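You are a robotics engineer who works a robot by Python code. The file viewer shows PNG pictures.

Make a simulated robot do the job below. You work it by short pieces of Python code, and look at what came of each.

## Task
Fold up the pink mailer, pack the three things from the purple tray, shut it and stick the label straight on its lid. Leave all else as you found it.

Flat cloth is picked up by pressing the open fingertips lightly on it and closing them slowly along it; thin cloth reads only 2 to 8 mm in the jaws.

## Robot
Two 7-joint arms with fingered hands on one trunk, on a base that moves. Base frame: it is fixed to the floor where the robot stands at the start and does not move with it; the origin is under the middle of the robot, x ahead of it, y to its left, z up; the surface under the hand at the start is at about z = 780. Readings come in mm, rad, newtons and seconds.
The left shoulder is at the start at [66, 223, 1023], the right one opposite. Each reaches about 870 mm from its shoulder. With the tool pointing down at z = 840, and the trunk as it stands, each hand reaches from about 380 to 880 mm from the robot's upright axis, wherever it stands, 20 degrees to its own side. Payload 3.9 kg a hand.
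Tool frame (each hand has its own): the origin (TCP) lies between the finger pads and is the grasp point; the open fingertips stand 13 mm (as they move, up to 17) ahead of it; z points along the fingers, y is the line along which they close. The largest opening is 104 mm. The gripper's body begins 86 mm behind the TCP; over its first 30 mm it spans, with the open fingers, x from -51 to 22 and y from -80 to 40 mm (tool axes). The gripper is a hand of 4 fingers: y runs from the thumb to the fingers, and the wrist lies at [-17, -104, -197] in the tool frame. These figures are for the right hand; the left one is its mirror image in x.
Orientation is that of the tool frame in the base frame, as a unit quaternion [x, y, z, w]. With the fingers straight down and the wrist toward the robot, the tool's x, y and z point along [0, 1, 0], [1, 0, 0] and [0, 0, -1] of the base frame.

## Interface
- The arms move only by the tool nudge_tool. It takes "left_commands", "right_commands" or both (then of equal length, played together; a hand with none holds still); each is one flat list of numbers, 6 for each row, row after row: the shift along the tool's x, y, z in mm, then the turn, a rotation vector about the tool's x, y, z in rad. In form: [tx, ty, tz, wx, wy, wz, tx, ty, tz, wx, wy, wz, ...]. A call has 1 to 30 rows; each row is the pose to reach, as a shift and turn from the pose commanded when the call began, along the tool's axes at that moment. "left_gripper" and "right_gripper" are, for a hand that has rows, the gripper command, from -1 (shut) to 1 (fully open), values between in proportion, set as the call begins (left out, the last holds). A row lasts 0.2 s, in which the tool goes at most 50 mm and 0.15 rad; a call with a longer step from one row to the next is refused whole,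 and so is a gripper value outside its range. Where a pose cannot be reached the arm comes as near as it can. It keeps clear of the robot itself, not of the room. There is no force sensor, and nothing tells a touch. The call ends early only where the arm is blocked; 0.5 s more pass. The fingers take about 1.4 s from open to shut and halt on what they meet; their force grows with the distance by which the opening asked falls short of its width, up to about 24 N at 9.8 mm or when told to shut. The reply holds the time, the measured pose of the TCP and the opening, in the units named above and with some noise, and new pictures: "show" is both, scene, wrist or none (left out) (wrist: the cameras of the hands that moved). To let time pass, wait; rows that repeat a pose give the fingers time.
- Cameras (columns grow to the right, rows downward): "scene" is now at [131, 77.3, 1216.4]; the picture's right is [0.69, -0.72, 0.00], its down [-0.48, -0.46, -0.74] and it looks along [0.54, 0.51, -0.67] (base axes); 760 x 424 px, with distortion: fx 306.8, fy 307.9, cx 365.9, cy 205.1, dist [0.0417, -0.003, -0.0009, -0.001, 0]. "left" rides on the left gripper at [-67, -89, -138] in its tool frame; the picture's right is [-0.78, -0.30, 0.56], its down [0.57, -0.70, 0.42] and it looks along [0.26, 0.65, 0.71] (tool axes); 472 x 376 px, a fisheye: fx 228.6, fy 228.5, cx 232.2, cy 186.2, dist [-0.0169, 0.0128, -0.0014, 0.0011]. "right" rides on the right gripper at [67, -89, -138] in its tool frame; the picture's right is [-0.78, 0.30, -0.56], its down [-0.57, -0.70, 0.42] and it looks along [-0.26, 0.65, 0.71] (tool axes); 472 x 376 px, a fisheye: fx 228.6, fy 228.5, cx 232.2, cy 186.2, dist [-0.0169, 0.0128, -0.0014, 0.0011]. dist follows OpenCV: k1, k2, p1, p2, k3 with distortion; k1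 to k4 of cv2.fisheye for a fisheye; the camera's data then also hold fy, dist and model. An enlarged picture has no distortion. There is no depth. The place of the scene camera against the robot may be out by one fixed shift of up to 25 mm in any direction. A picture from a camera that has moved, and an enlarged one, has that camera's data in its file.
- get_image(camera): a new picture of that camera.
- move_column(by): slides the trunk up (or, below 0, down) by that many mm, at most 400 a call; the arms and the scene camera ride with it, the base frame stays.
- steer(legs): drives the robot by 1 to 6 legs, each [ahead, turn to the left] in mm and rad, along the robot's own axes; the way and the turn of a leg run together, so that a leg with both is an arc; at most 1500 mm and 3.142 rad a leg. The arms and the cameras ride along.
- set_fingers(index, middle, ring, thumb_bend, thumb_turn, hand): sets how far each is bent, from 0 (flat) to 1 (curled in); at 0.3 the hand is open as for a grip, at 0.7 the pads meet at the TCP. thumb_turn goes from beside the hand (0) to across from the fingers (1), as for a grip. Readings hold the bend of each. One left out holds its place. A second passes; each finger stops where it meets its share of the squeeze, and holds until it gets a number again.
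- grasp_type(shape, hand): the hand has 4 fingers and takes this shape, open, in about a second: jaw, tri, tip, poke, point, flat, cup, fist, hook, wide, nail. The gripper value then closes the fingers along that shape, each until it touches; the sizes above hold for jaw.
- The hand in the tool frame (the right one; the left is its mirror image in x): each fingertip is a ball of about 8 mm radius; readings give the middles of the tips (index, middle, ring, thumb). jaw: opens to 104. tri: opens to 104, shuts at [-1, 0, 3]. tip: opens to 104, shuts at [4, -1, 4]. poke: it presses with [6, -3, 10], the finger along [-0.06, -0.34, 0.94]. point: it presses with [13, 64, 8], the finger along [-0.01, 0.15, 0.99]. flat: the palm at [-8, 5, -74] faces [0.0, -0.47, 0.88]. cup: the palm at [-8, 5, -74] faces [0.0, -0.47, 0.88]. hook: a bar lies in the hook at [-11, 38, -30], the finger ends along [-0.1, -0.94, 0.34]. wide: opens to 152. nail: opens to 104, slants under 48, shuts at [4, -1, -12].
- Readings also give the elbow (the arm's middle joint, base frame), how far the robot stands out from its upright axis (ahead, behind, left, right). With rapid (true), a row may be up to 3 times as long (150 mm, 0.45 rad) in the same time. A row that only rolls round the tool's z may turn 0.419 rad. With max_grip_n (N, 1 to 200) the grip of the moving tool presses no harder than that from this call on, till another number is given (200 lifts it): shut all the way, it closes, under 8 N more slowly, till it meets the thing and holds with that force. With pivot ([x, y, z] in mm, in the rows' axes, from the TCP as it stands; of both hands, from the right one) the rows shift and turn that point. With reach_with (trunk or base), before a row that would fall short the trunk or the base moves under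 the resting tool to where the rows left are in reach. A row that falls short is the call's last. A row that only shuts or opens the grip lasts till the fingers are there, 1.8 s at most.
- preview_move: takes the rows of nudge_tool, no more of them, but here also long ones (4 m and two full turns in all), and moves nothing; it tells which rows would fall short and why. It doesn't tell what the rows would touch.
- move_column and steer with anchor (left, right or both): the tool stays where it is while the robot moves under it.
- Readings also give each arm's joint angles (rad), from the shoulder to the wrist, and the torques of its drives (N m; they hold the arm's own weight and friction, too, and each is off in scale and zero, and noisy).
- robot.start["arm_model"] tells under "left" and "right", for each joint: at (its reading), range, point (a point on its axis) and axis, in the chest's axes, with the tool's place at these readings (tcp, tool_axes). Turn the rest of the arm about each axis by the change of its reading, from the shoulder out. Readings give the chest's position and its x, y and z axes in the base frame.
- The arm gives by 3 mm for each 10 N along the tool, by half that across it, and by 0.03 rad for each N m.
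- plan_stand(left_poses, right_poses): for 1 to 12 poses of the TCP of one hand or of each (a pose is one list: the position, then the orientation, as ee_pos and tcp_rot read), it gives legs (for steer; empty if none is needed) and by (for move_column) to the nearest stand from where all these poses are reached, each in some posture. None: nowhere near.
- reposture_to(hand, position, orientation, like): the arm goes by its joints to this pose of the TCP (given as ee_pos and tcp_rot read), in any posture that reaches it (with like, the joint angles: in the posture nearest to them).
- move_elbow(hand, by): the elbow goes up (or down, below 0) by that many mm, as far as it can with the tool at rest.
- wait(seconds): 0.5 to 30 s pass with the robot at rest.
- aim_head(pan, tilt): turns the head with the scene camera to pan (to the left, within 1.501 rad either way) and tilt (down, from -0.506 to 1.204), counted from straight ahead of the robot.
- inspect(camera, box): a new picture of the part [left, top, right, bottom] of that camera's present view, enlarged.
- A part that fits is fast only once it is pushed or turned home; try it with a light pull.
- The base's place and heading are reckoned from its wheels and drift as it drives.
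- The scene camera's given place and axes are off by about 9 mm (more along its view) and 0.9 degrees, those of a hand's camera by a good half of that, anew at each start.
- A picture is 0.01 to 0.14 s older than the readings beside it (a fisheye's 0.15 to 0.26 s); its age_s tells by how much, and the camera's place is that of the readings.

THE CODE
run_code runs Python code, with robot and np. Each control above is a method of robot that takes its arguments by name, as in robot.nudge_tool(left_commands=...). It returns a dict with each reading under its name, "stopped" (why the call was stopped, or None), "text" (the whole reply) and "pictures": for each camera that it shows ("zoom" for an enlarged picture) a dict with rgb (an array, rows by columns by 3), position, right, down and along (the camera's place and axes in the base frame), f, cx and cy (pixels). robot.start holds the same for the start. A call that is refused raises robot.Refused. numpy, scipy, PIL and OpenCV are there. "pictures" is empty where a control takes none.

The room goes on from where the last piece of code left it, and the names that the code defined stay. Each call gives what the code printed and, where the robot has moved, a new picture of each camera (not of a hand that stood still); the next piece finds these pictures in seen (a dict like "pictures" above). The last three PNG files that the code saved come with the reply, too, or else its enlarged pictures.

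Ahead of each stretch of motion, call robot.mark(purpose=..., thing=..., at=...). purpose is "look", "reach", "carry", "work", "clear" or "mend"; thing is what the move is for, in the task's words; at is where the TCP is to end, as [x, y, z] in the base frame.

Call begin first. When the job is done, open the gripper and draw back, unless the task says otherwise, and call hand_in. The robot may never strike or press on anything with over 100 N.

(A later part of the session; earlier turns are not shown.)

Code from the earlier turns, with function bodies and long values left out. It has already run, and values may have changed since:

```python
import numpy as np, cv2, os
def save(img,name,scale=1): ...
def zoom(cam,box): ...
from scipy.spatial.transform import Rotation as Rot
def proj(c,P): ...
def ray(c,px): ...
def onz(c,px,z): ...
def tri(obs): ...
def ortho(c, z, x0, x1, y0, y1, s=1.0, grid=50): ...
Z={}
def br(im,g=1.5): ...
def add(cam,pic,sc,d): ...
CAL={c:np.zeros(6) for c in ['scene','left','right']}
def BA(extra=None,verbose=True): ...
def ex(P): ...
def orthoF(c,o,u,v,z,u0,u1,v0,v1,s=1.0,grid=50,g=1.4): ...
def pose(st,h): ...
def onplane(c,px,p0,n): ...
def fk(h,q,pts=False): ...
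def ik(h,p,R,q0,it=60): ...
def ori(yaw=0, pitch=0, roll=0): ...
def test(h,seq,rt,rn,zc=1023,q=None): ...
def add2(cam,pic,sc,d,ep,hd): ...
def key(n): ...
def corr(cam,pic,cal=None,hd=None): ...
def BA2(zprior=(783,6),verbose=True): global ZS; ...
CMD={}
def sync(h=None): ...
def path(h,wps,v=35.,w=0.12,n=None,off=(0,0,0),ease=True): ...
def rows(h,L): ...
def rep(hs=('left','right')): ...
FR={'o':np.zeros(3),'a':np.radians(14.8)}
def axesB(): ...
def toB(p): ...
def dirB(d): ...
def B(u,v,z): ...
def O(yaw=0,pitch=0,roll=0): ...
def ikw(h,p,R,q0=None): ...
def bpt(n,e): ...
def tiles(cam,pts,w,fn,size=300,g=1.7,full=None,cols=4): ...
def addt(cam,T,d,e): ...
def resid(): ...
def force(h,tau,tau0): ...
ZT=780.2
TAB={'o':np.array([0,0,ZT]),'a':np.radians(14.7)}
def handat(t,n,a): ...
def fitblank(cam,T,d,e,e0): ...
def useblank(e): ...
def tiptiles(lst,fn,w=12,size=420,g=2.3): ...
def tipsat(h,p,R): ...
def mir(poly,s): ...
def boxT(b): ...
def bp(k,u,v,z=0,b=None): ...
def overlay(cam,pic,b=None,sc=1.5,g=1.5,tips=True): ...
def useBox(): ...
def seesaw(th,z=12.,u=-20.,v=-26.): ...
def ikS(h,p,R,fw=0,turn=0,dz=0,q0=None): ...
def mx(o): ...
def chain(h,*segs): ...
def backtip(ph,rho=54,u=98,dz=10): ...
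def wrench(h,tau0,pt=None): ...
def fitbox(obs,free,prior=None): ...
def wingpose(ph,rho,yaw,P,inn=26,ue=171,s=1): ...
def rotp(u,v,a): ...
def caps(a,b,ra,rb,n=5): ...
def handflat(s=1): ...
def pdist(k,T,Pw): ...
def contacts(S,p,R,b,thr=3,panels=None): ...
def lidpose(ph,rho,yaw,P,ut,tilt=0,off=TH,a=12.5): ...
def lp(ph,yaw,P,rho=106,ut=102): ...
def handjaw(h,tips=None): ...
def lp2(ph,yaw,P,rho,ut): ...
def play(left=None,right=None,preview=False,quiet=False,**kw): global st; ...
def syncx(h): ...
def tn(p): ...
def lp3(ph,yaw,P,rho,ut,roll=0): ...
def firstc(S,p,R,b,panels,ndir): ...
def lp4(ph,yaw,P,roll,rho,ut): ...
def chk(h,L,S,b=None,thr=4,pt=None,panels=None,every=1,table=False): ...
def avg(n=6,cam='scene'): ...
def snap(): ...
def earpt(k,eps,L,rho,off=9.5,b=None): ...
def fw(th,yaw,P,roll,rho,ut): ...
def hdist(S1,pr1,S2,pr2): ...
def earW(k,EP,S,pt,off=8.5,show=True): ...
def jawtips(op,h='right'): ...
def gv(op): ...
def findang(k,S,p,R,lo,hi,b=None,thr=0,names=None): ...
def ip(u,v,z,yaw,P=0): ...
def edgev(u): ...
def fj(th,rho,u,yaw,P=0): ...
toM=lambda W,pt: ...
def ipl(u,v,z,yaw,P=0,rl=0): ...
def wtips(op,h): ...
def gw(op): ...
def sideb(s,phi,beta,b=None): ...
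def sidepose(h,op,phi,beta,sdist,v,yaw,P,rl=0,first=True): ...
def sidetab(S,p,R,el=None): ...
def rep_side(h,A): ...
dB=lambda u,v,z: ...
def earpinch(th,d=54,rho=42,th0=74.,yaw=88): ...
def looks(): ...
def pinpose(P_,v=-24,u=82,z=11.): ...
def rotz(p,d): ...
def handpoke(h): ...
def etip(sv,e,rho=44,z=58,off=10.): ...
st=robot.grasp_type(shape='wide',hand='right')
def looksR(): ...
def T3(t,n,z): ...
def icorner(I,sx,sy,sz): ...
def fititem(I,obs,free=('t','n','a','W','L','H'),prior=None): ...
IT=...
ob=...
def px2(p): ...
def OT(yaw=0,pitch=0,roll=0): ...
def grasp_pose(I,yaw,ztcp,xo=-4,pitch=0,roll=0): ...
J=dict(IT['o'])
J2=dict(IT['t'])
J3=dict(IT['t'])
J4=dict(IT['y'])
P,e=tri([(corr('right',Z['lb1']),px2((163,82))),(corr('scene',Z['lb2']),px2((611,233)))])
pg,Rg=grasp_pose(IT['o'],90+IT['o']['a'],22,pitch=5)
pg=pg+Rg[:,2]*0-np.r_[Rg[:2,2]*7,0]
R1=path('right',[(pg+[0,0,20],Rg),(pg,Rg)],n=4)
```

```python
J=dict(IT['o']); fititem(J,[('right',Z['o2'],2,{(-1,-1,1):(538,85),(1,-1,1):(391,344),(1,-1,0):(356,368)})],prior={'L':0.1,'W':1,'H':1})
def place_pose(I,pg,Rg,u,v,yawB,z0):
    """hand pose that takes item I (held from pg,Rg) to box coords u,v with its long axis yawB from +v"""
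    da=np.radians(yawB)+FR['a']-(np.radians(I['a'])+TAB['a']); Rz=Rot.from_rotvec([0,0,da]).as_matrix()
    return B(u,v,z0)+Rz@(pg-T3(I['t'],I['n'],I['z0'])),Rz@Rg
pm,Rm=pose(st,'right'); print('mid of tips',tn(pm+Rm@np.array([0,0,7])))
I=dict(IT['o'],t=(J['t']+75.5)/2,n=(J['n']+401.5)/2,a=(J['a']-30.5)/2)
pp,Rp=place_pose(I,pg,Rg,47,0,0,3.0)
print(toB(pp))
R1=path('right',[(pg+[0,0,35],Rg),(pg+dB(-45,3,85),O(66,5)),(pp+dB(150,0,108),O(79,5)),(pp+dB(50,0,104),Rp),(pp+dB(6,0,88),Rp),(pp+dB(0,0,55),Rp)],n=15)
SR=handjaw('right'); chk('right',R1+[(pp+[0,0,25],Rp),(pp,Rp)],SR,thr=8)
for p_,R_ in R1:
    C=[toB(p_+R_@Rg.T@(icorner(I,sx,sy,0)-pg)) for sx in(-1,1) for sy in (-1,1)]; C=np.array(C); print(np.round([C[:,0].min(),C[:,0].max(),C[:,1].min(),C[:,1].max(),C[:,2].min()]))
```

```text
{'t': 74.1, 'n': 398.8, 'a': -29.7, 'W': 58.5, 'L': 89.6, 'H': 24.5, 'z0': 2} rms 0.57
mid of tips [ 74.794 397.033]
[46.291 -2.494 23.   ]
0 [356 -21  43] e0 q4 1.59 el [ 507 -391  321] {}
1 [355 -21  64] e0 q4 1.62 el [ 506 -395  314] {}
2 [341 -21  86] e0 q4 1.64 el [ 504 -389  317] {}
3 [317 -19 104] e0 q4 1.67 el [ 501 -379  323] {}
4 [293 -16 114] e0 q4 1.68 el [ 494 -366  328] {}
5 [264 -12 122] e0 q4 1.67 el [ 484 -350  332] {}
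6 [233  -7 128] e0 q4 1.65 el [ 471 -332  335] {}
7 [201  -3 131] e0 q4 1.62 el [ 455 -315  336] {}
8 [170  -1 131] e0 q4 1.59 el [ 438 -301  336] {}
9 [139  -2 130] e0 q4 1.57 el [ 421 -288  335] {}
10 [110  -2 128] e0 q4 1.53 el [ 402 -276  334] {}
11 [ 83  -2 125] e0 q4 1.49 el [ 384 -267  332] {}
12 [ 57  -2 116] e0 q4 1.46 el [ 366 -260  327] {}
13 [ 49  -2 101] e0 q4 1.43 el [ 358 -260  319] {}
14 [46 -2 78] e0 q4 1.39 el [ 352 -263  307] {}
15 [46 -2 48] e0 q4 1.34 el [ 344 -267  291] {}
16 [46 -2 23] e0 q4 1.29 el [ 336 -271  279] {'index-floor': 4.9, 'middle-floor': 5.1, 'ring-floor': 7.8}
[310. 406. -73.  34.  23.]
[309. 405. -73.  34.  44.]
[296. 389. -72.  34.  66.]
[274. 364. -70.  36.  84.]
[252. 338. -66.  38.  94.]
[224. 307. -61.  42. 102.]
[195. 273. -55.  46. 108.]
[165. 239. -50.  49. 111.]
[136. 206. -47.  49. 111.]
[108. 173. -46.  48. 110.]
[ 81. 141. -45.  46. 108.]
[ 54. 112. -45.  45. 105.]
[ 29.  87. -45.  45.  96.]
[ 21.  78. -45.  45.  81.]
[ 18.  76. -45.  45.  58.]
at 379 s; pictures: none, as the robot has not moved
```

```python
R1=chain('right',([(pg+[0,0,35],Rg),(pg+dB(-45,3,85),O(66,5)),(pp+dB(150,0,108),O(79,5)),(pp+dB(50,0,104),Rp),(pp+dB(6,0,88),Rp),(pp+dB(0,0,50),Rp),(pp+dB(0,0,12),Rp)],dict(n=18)),([(pp+dB(0,0,3),Rp)],dict(n=1)),([(pp,Rp)],dict(n=1)))
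robot.mark(purpose='carry',thing='orange box into the mailer',at=pp.tolist())
play(right=R1)
Z['z2']=zoom('scene',[310,200,470,320]); save(br(Z['z2']['rgb'],1.6),'c.png',2)
Z['lc']=zoom('left',[190,80,330,230]); save(br(Z['lc']['rgb'],2.2),'a.png',2)
```

```text
rows 20 took 4.3
right tcp [45.9 -1.3 23.8] meas-cmd [-0.4  1.2  0.8] rot [ 0.002 -0.004 -0.004] gap 53.2 elbow [ 342. -260.  305.] q [ 1.06  0.57 -1.14  1.3   1.59 -1.03 -0.78]
   tips [[11.5, -11.6, 16.9], [10.4, 9.9, 17.2], [10.4, 32.5, 20.0], [81.0, -2.1, 24.5]] bend [0.49, 0.49, 0.49, 0.5, 1.0] tau [18.11, 4.1, 7.88, 3.18, -0.54, 0.57, 0.28]
at 383 s; pictures: scene, right, c.png, a.png
```

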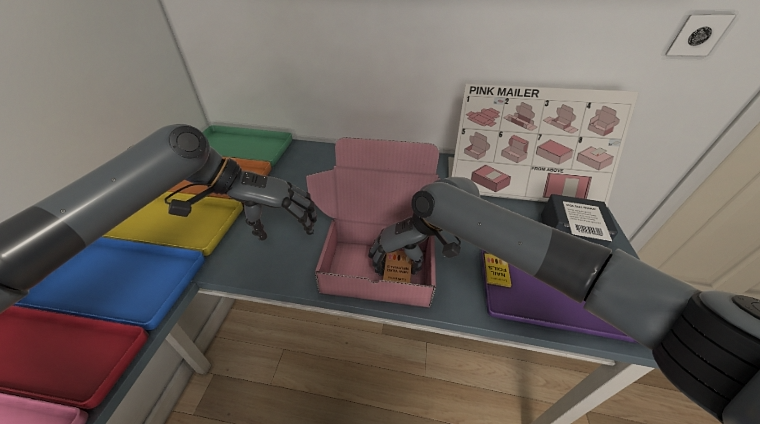

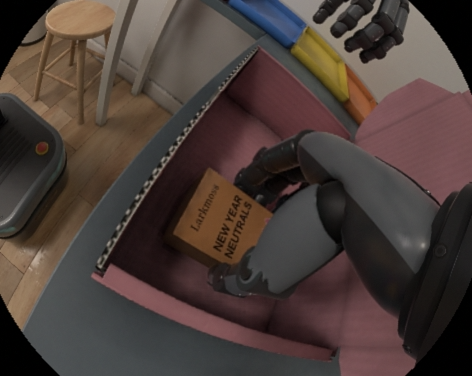

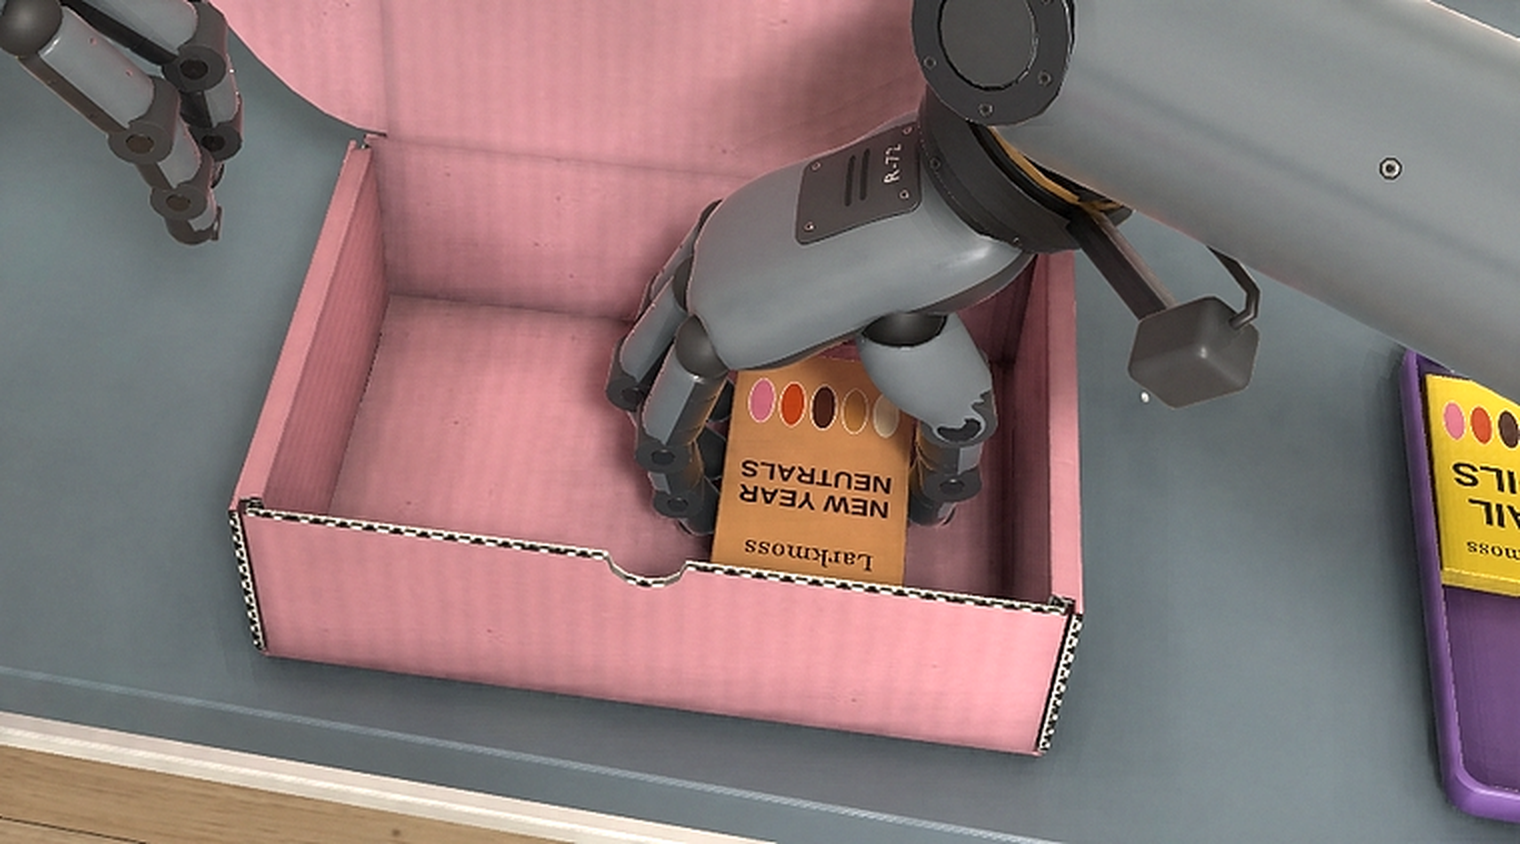

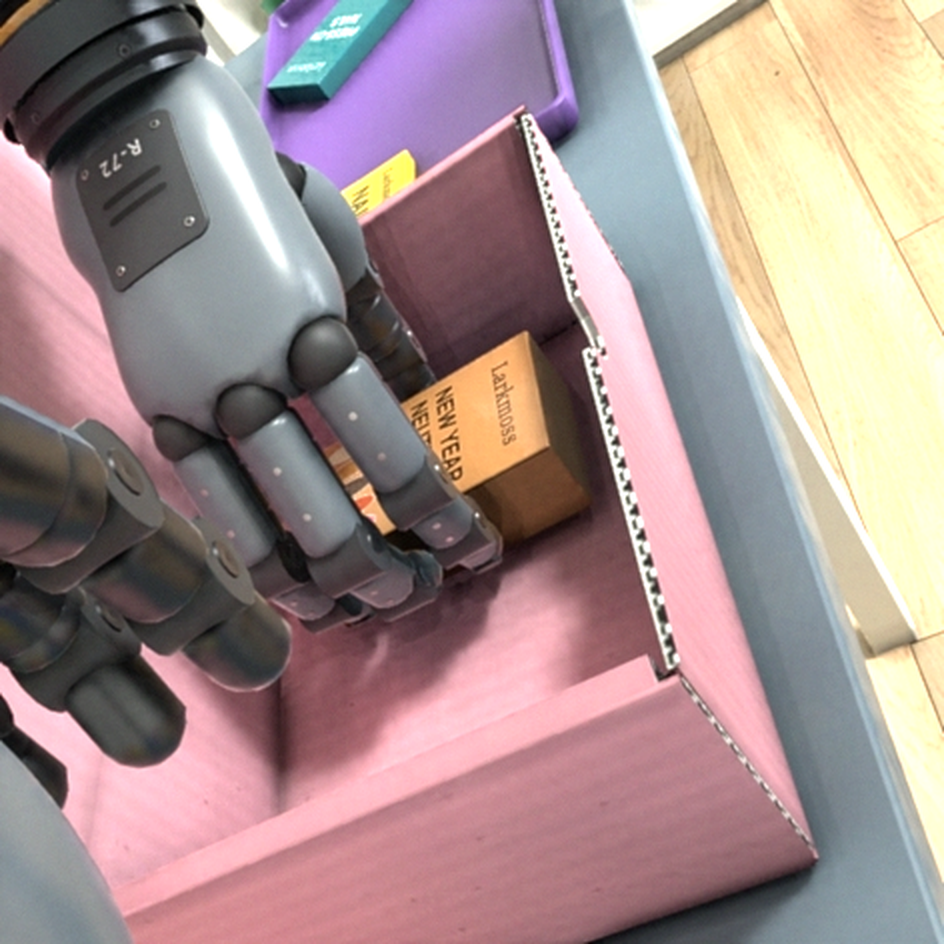

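```python
IT['y'].update(t=-10.5,n=460.5,z0=2)
Ry=OT(87.8,3,3)
tp=jawtips(68); print([np.round(dirB(Ry@t),1) for t in tp],[np.round(dirB(OT(87.8,3,-3)@t),1) for t in tp])
```

```text
[array([-42.1,  -8.1,  -8.5]), array([-40.8,  13.1, -10.3]), array([-39.6,  35.5,  -7.5]), array([42.6, -2.8, -3. ])] [array([-42. ,  -7.4,  -9.6]), array([-40.8,  13.8,  -9.1]), array([-39.7,  35.9,  -4. ]), array([42.6, -2.3, -3. ])]
at 383 s; pictures: none, as the robot has not moved
```

```python
Ry=OT(87.8,2,4); mid=jawtips(68)[1]
py=T3(-21,459,9.5+8)-Ry@mid      # middle tip just touching the pack's top
print(toB(py))
p,R=CMD['right']
R1=path('right',[(p+dB(0,0,45),R),(p+dB(8,0,80),R),(p+dB(70,3,95),O(90,4,1)),(p+dB(150,12,86),O(88,3,2)),(py+dB(-22,-4,55),Ry),(py+[0,0,11],Ry)],n=13)
SR=handjaw('right',jawtips(68)); chk('right',R1,SR,thr=10)
robot.mark(purpose='clear',thing='orange box',at=(p+dB(0,0,45)).tolist())
play(right=[(p,R)],right_gripper=gw(68),quiet=True)
robot.mark(purpose='reach',thing='yellow pack in the purple tray',at=py.tolist())
play(right=R1)
Z['o2']=zoom('right',[150,130,320,320]); save(br(Z['o2']['rgb'],1.8),'a.png',2)
Z['y1']=zoom('scene',[470,235,550,305]); save(br(Z['y1']['rgb'],1.5),'c.png',2)
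```

```text
[304.35   28.366  27.251]
0 [46 -2 44] e0 q4 1.33 el [ 344 -266  294] {'thumb-iR': 8.3}
1 [46 -2 69] e0 q4 1.38 el [ 349 -264  301] {'thumb-iR': 9.1}
2 [52 -3 98] e0 q4 1.43 el [ 359 -262  316] {}
3 [ 69  -2 111] e0 q4 1.46 el [ 372 -264  323] {}
4 [105   0 117] e0 q4 1.47 el [ 392 -273  327] {}
5 [138   2 117] e0 q4 1.47 el [ 408 -282  327] {}
6 [171   6 113] e0 q4 1.44 el [ 420 -290  326] {}
7 [203  10 108] e0 q4 1.40 el [ 428 -297  324] {}
8 [236  16 101] e0 q4 1.32 el [ 431 -300  323] {}
9 [265  21  92] e0 q4 1.23 el [ 431 -300  322] {}
10 [284  25  80] e0 q4 1.14 el [ 427 -299  319] {}
11 [297  27  61] e0 q4 1.06 el [ 420 -297  311] {}
12 [304  28  38] e0 q4 0.97 el [ 410 -294  303] {}
rows 13 took 3.2
right tcp [305.5  29.   37.6] meas-cmd [ 1.2  0.6 -0.7] rot [-0.     0.    -0.002] gap 67.1 elbow [ 417. -288.  320.] q [ 0.97  0.82 -0.9   0.96  1.87 -1.35 -1.33]
   tips [[263.5, 20.1, 33.1], [264.4, 42.6, 31.6], [266.9, 65.3, 33.2], [348.6, 25.5, 36.3]] bend [0.44, 0.44, 0.44, 0.44, 0.99] tau [18.18, 8.85, 6.1, 2.17, -0.12, 0.18, 0.23]
at 388 s; pictures: scene, right, a.png, c.png
```

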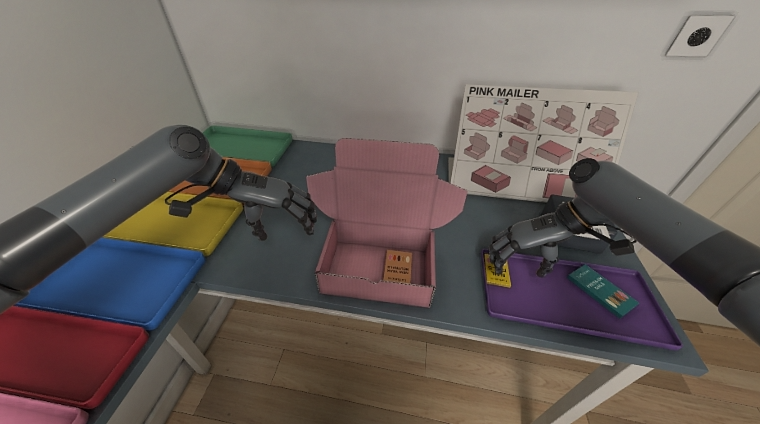

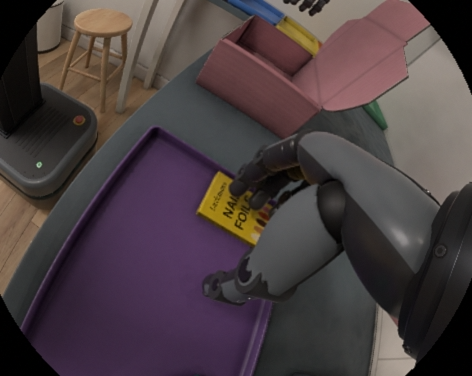

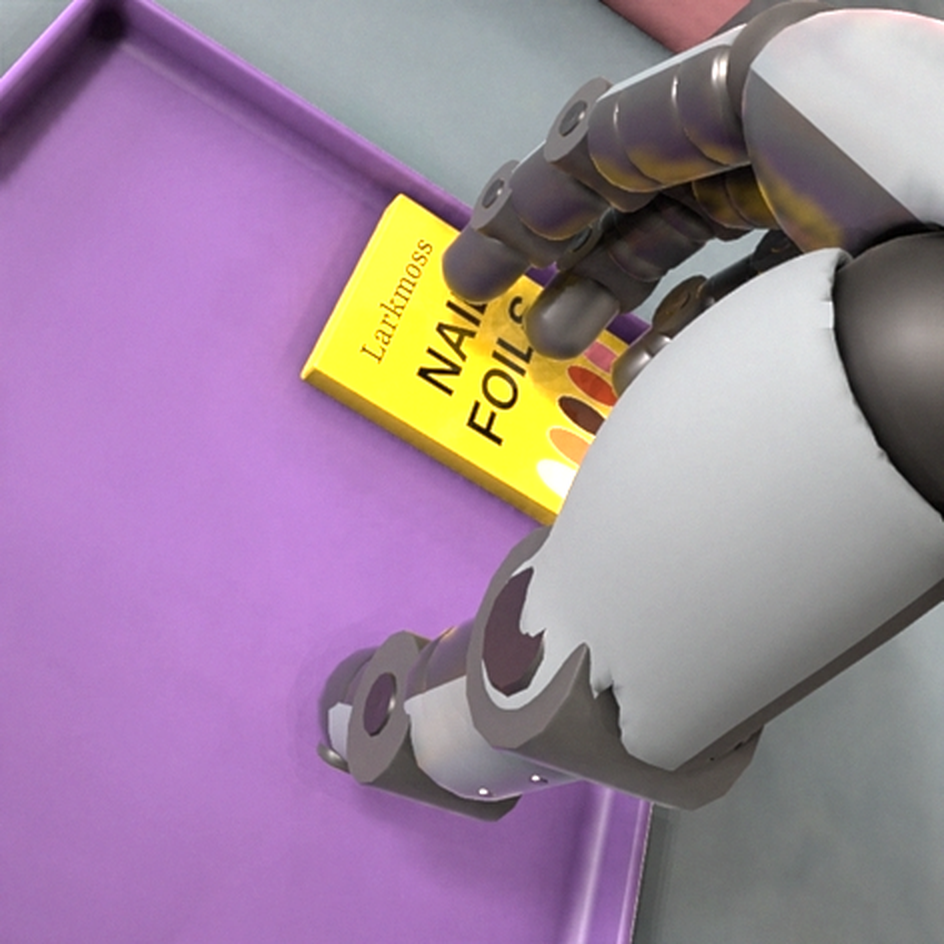

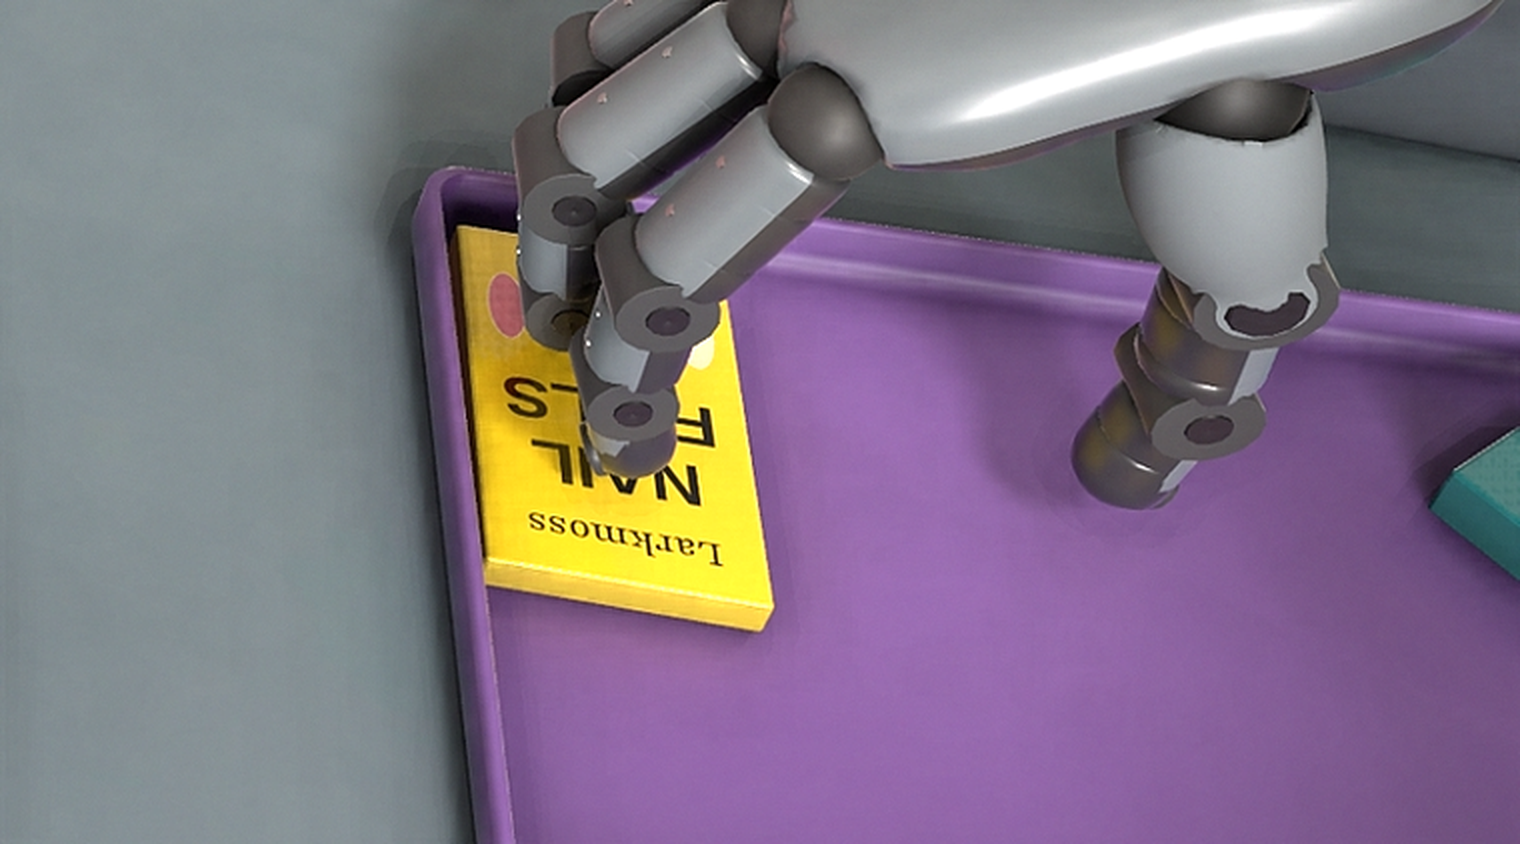

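```python
J=dict(IT['y']); fititem(J,[ob[1],('right',Z['o2'],2,{(-1,-1,1):(402,195),(1,-1,1):(308,375),(1,-1,0):(300,378)})],free=('t','n','a','W','L','H','z0'))
tau0=st['right_joint torques']
p,R=CMD['right']
robot.mark(purpose='work',thing='yellow pack: slide it out of the tray corner',at=(p+dB(30,-6,-15)).tolist())
play(right=[(p+dB(0,0,-7),R),(p+dB(0,0,-12),R),(p+dB(0,0,-15),R)])
print(wrench('right',tau0))
```

```text
{'t': -12.7, 'n': 457.2, 'a': -2.2, 'W': 48.8, 'L': 78.2, 'H': 7.2, 'z0': 6.8} rms 0.51
rows 3 took 1.1
right tcp [304.4  28.7  26.1] meas-cmd [0.  0.3 2.8] rot [ 0.003  0.006 -0.003] gap 66.5 elbow [ 409. -290.  315.] q [ 0.96  0.79 -0.89  0.92  1.86 -1.34 -1.36]
   tips [[262.4, 19.8, 21.8], [264.4, 41.6, 21.3], [265.8, 65.0, 22.0], [347.4, 25.2, 24.6]] bend [0.44, 0.45, 0.44, 0.44, 0.99] tau [13.9, 7.4, 4.74, 1.87, -0.54, -0.1, 0.2]
[-0.5 -1.5 -6.3]
at 389 s; pictures: scene, right
```

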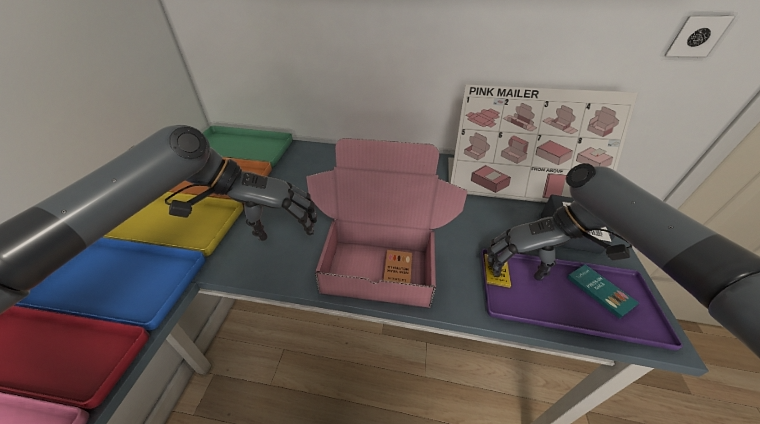

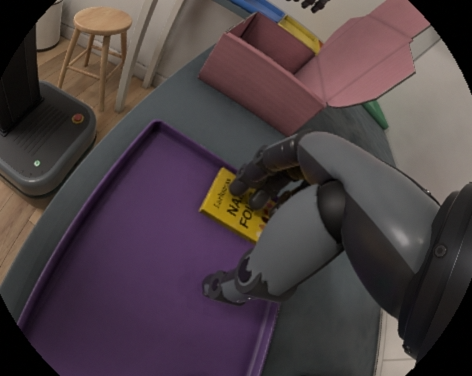

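```python
p,R=CMD['right']
play(right=path('right',[(p+dB(6,-1.5,1.0),R),(p+dB(31,-8,1.0),R)],n=6))
print(wrench('right',tau0))
Z['o2']=zoom('right',[150,130,320,320]); save(br(Z['o2']['rgb'],1.8),'a.png',2)
Z['y1']=zoom('scene',[470,235,550,305]); save(br(Z['y1']['rgb'],1.5),'c.png',2)
```

```text
rows 6 took 1.5
right tcp [333.7  20.5  27.5] meas-cmd [-1.7  0.1  3.2] rot [ 0.002  0.002 -0.003] gap 66.6 elbow [ 423. -294.  321.] q [ 0.96  0.86 -0.92  0.93  1.92 -1.35 -1.4 ]
   tips [[291.6, 11.5, 23.0], [293.5, 32.9, 21.2], [295.1, 56.7, 23.3], [376.7, 17.0, 26.2]] bend [0.44, 0.44, 0.44, 0.44, 0.99] tau [15.57, 8.41, 4.85, 1.89, -0.51, -0.12, 0.21]
[ 0.3 -1.5 -3.5]
at 390 s; pictures: scene, right, a.png, c.png
```

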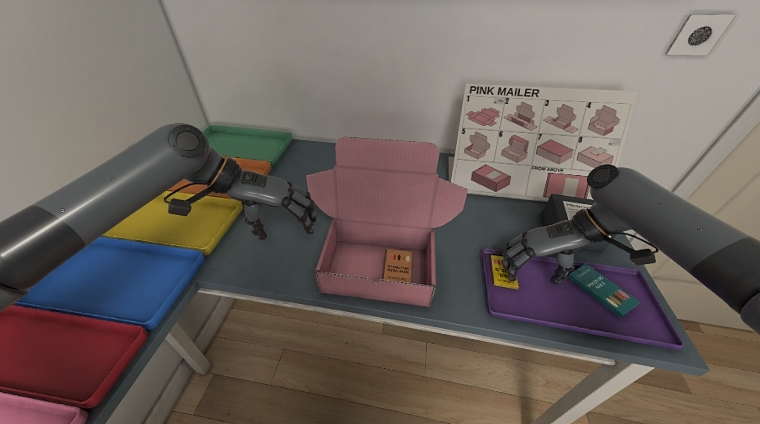

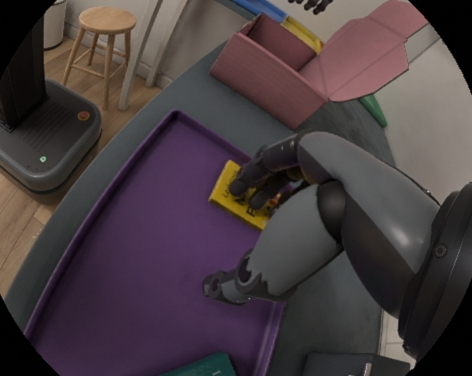

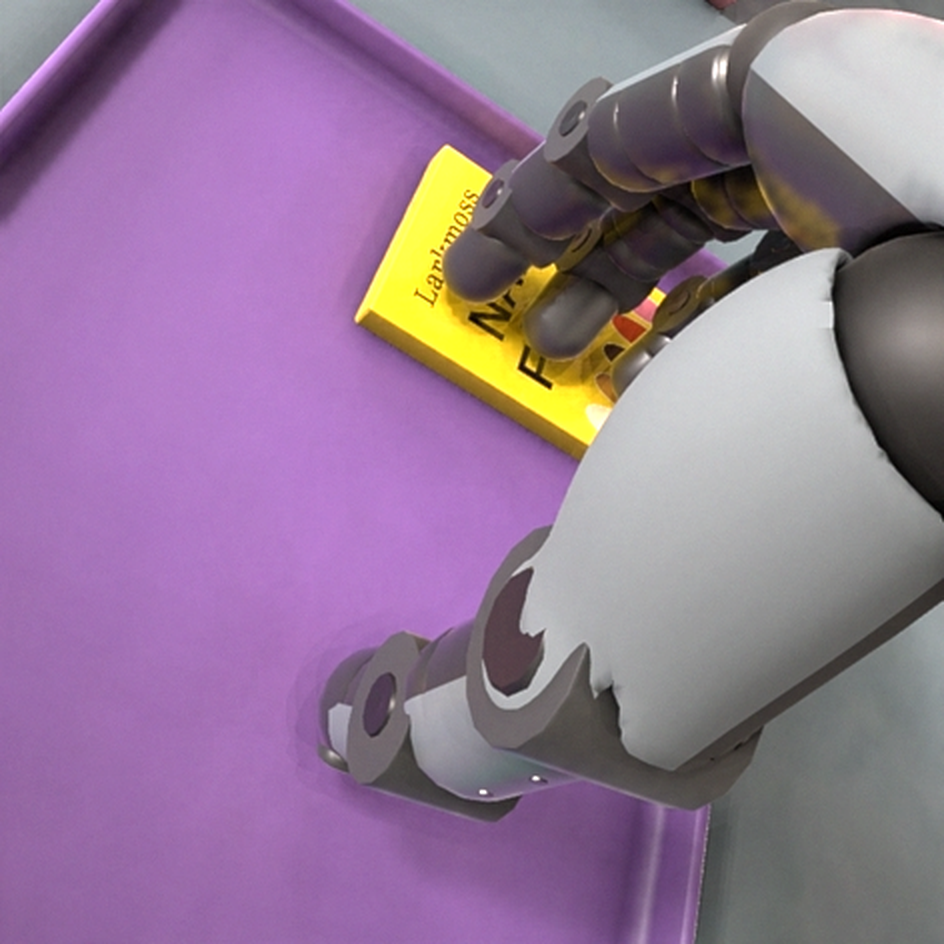

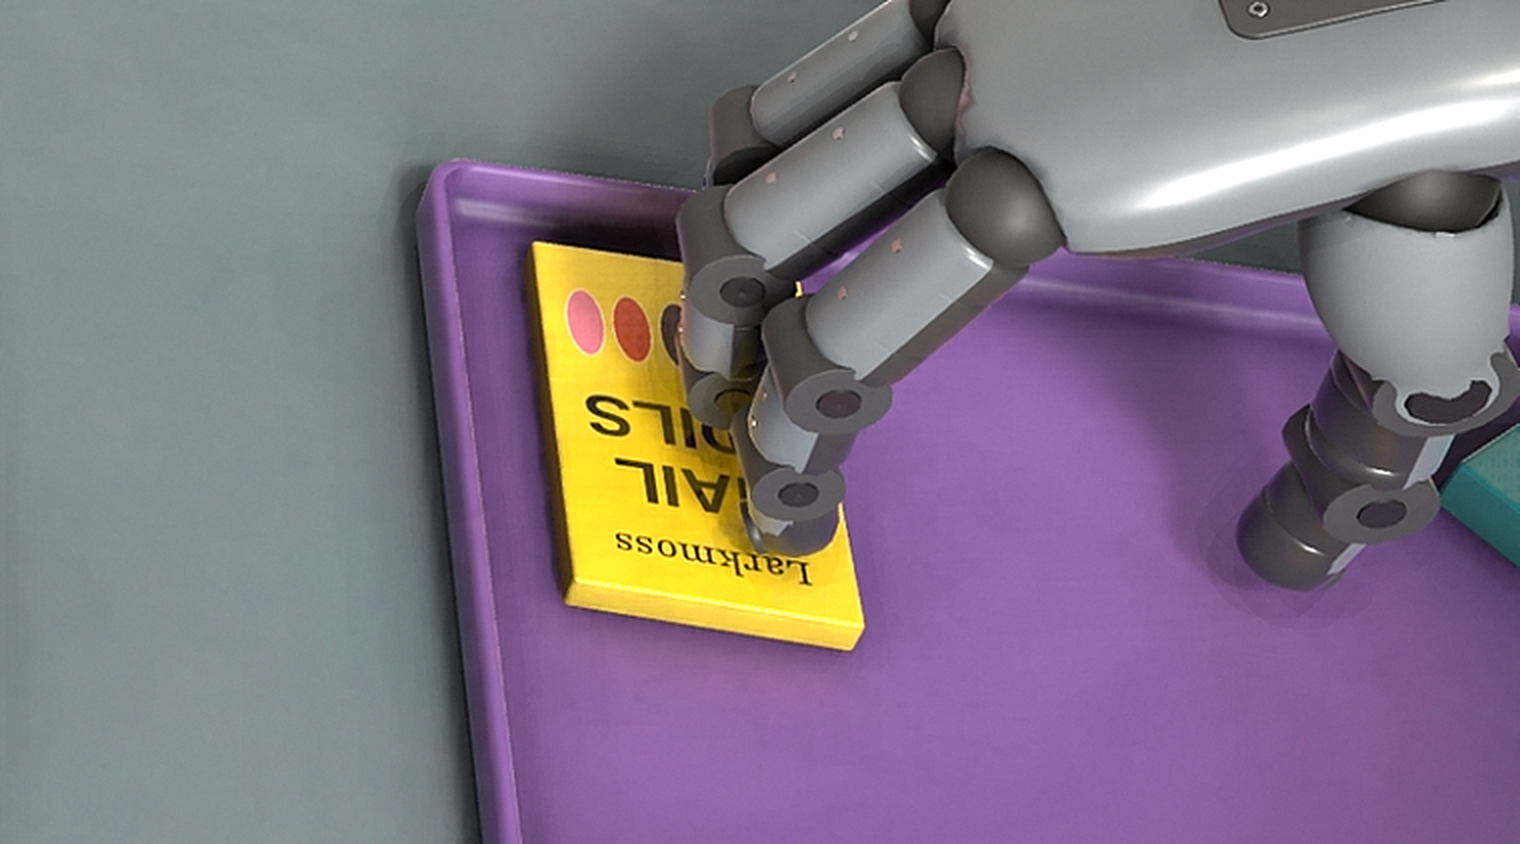

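```python
J=dict(IT['y'],z0=6,H=7.3,W=49.0,L=78.6); fititem(J,[('right',Z['o2'],2,{(-1,-1,1):(446,146),(1,-1,1):(361,318),(1,-1,0):(355,322)})],free=('t','n','a'))
J2=dict(J); fititem(J2,[('scene',Z['y1'],2,{(-1,1,1):(533,241),(-1,-1,1):(573,581),(1,-1,1):(866,624),(1,-1,0):(854,650),(-1,-1,0):(566,603)})],free=('t','n','a'))
cr=corr('right',Z['o2']); cs=corr('scene',Z['y1'])
for z in (15,18): print(z,'rim inner top R',[np.round(tn(onz(cr,px2(p),ZT+z)),1).tolist() for p in [(340,10),(440,82),(530,148)]],'S',[np.round(tn(onz(cs,px2(p),ZT+z)),1).tolist() for p in [(448,240),(485,550),(518,820)]])
pm,Rm=pose(st,'right'); print([np.round(tn(pm+Rm@np.array(t)),1) for t in st['right_fingertips']], st['right_fingertips'])
```

```text
{'t': 5.6, 'n': 452.6, 'a': -1.8, 'W': 49.0, 'L': 78.6, 'H': 7.3, 'z0': 6} rms 0.85
{'t': -3.3, 'n': 454.0, 'a': -1.2, 'W': 49.0, 'L': 78.6, 'H': 7.3, 'z0': 6} rms 0.38
15 rim inner top R [[-37.1, 378.5], [-35.7, 406.5], [-34.1, 433.1]] S [[-43.8, 490.1], [-44.7, 417.6], [-45.3, 362.6]]
18 rim inner top R [[-33.8, 378.5], [-32.4, 405.9], [-30.8, 432.0]] S [[-44.8, 487.5], [-45.7, 415.3], [-46.3, 360.6]]
[array([  7.9, 429.8]), array([  9.3, 451.2]), array([ 10.3, 475.1]), array([ 92.8, 437.1])] [[11.3, 41.5, 3.9], [-10.2, 41.0, 4.3], [-33.9, 40.9, 0.6], [0.6, -43.1, 2.8]]
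at 390 s; pictures: none, as the robot has not moved
```

```python
W=[pm+Rm@np.array(t) for t in st['right_fingertips']]
for nm,c,img in (('R',cr,Z['o2']),('S',cs,Z['y1'])):
    im=cv2.resize(br(img['rgb'],1.8),None,fx=2,fy=2,interpolation=cv2.INTER_CUBIC)
    for w in W:
        q=(proj(c,w)+0.5)*2-0.5; rr=8*c['f']*2/((w-c['position'])@c['along']); cv2.circle(im,tuple(np.round(q).astype(int).tolist()),int(rr),(0,255,0),1)
    save(im,'a.png' if nm=='R' else 'c.png')
print(st['chest position'],CAL)
```

```text
[-246.8, 172.0, 1181.0] {'scene': array([10.663, 13.566, 34.18 , -0.007,  0.004,  0.01 ]), 'left': array([ 2.615,  3.038,  3.096, -0.005, -0.003,  0.   ]), 'right': array([-3.107, -1.168,  2.272, -0.005,  0.002,  0.001]), 'shift': array([  3.297, -11.283,  22.512])}
at 390 s; pictures: a.png, c.png
```

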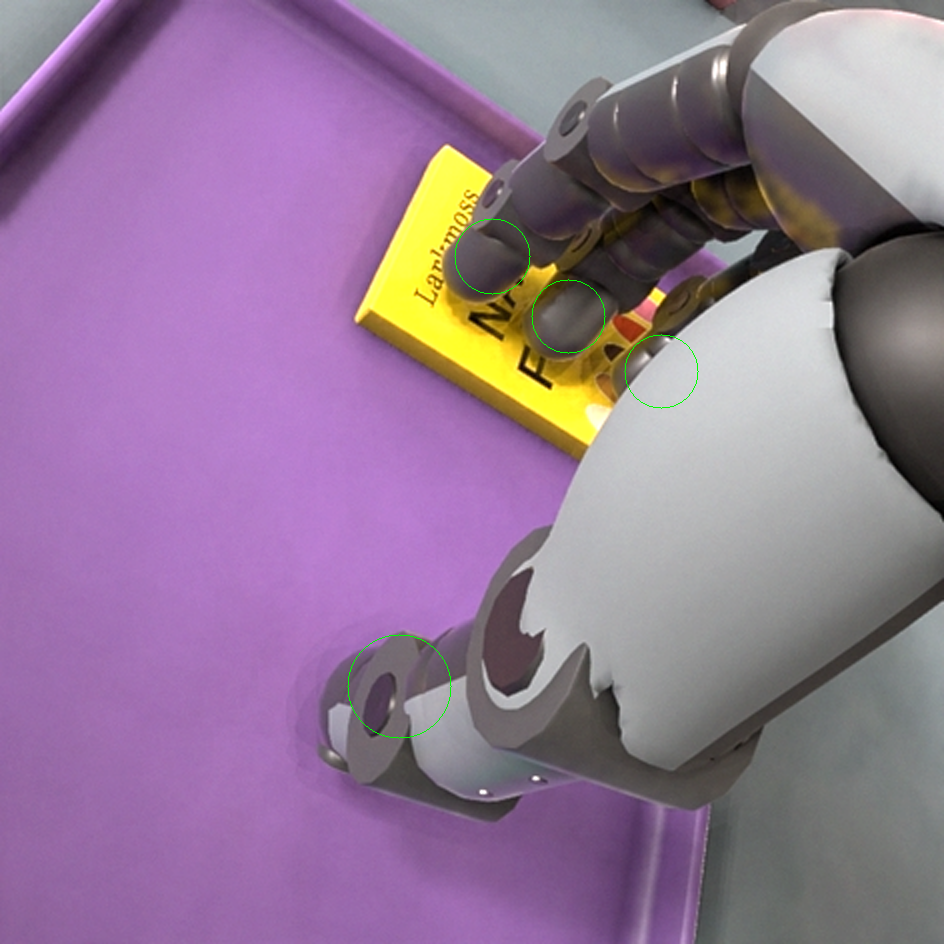

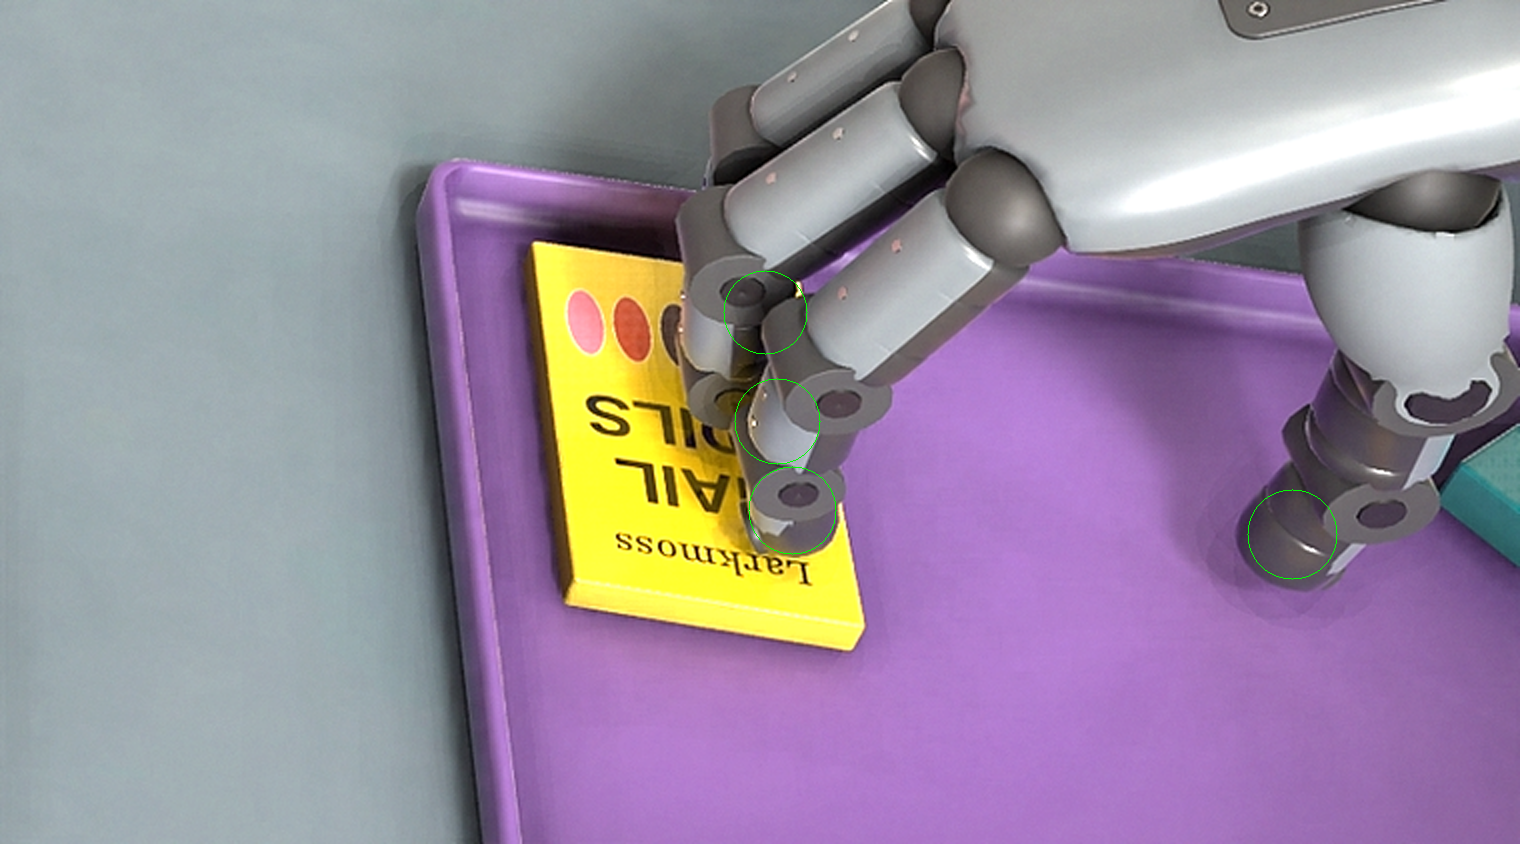

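```python
IT['y'].update(t=-2.8,n=454,a=-1.3,W=49,L=78.6,H=7.3,z0=6)
Ry2=OT(89.0,-0.5,3.5); tpm=np.array(st['right_fingertips']); mid=np.array([-10.6,41.2,4.3])
f=lambda t,z: T3(t,461,z)-Ry2@mid
p,R=CMD['right']
R1=chain('right',([(p+dB(-6,1,9),R),(f(-20,29),Ry2),(f(-33.5,26),Ry2)],dict(n=5)),([(f(-35,21),Ry2)],dict(n=1)),([(f(-35,17.3),Ry2)],dict(n=1)),([(f(-32,15),Ry2)],dict(n=1)),([(f(-29,13),Ry2)],dict(n=1)))
robot.mark(purpose='reach',thing='yellow pack in the purple tray',at=R1[-1][0].tolist())
play(right=R1); print(wrench('right',tau0))
Z['y1']=zoom('scene',[470,235,550,305]); save(br(Z['y1']['rgb'],1.5),'c.png',2)
Z['o2']=zoom('right',[150,130,320,320]); save(br(Z['o2']['rgb'],1.8),'a.png',2)
```

```text
rows 9 took 2.7
right tcp [297.2  30.8  17.5] meas-cmd [ 0.9 -0.8 -0.1] rot [-0.003 -0.007 -0.007] gap 67.2 elbow [ 400. -284.  310.] q [ 0.98  0.76 -0.9   0.86  1.89 -1.34 -1.42]
   tips [[255.2, 21.1, 14.4], [255.8, 43.4, 14.8], [257.9, 66.4, 14.8], [340.2, 28.0, 14.7]] bend [0.44, 0.44, 0.44, 0.44, 0.99] tau [18.02, 7.72, 5.87, 2.41, -0.33, 0.01, 0.13]
[-1.2  0.1 -1.1]
at 393 s; pictures: scene, right, c.png, a.png
```

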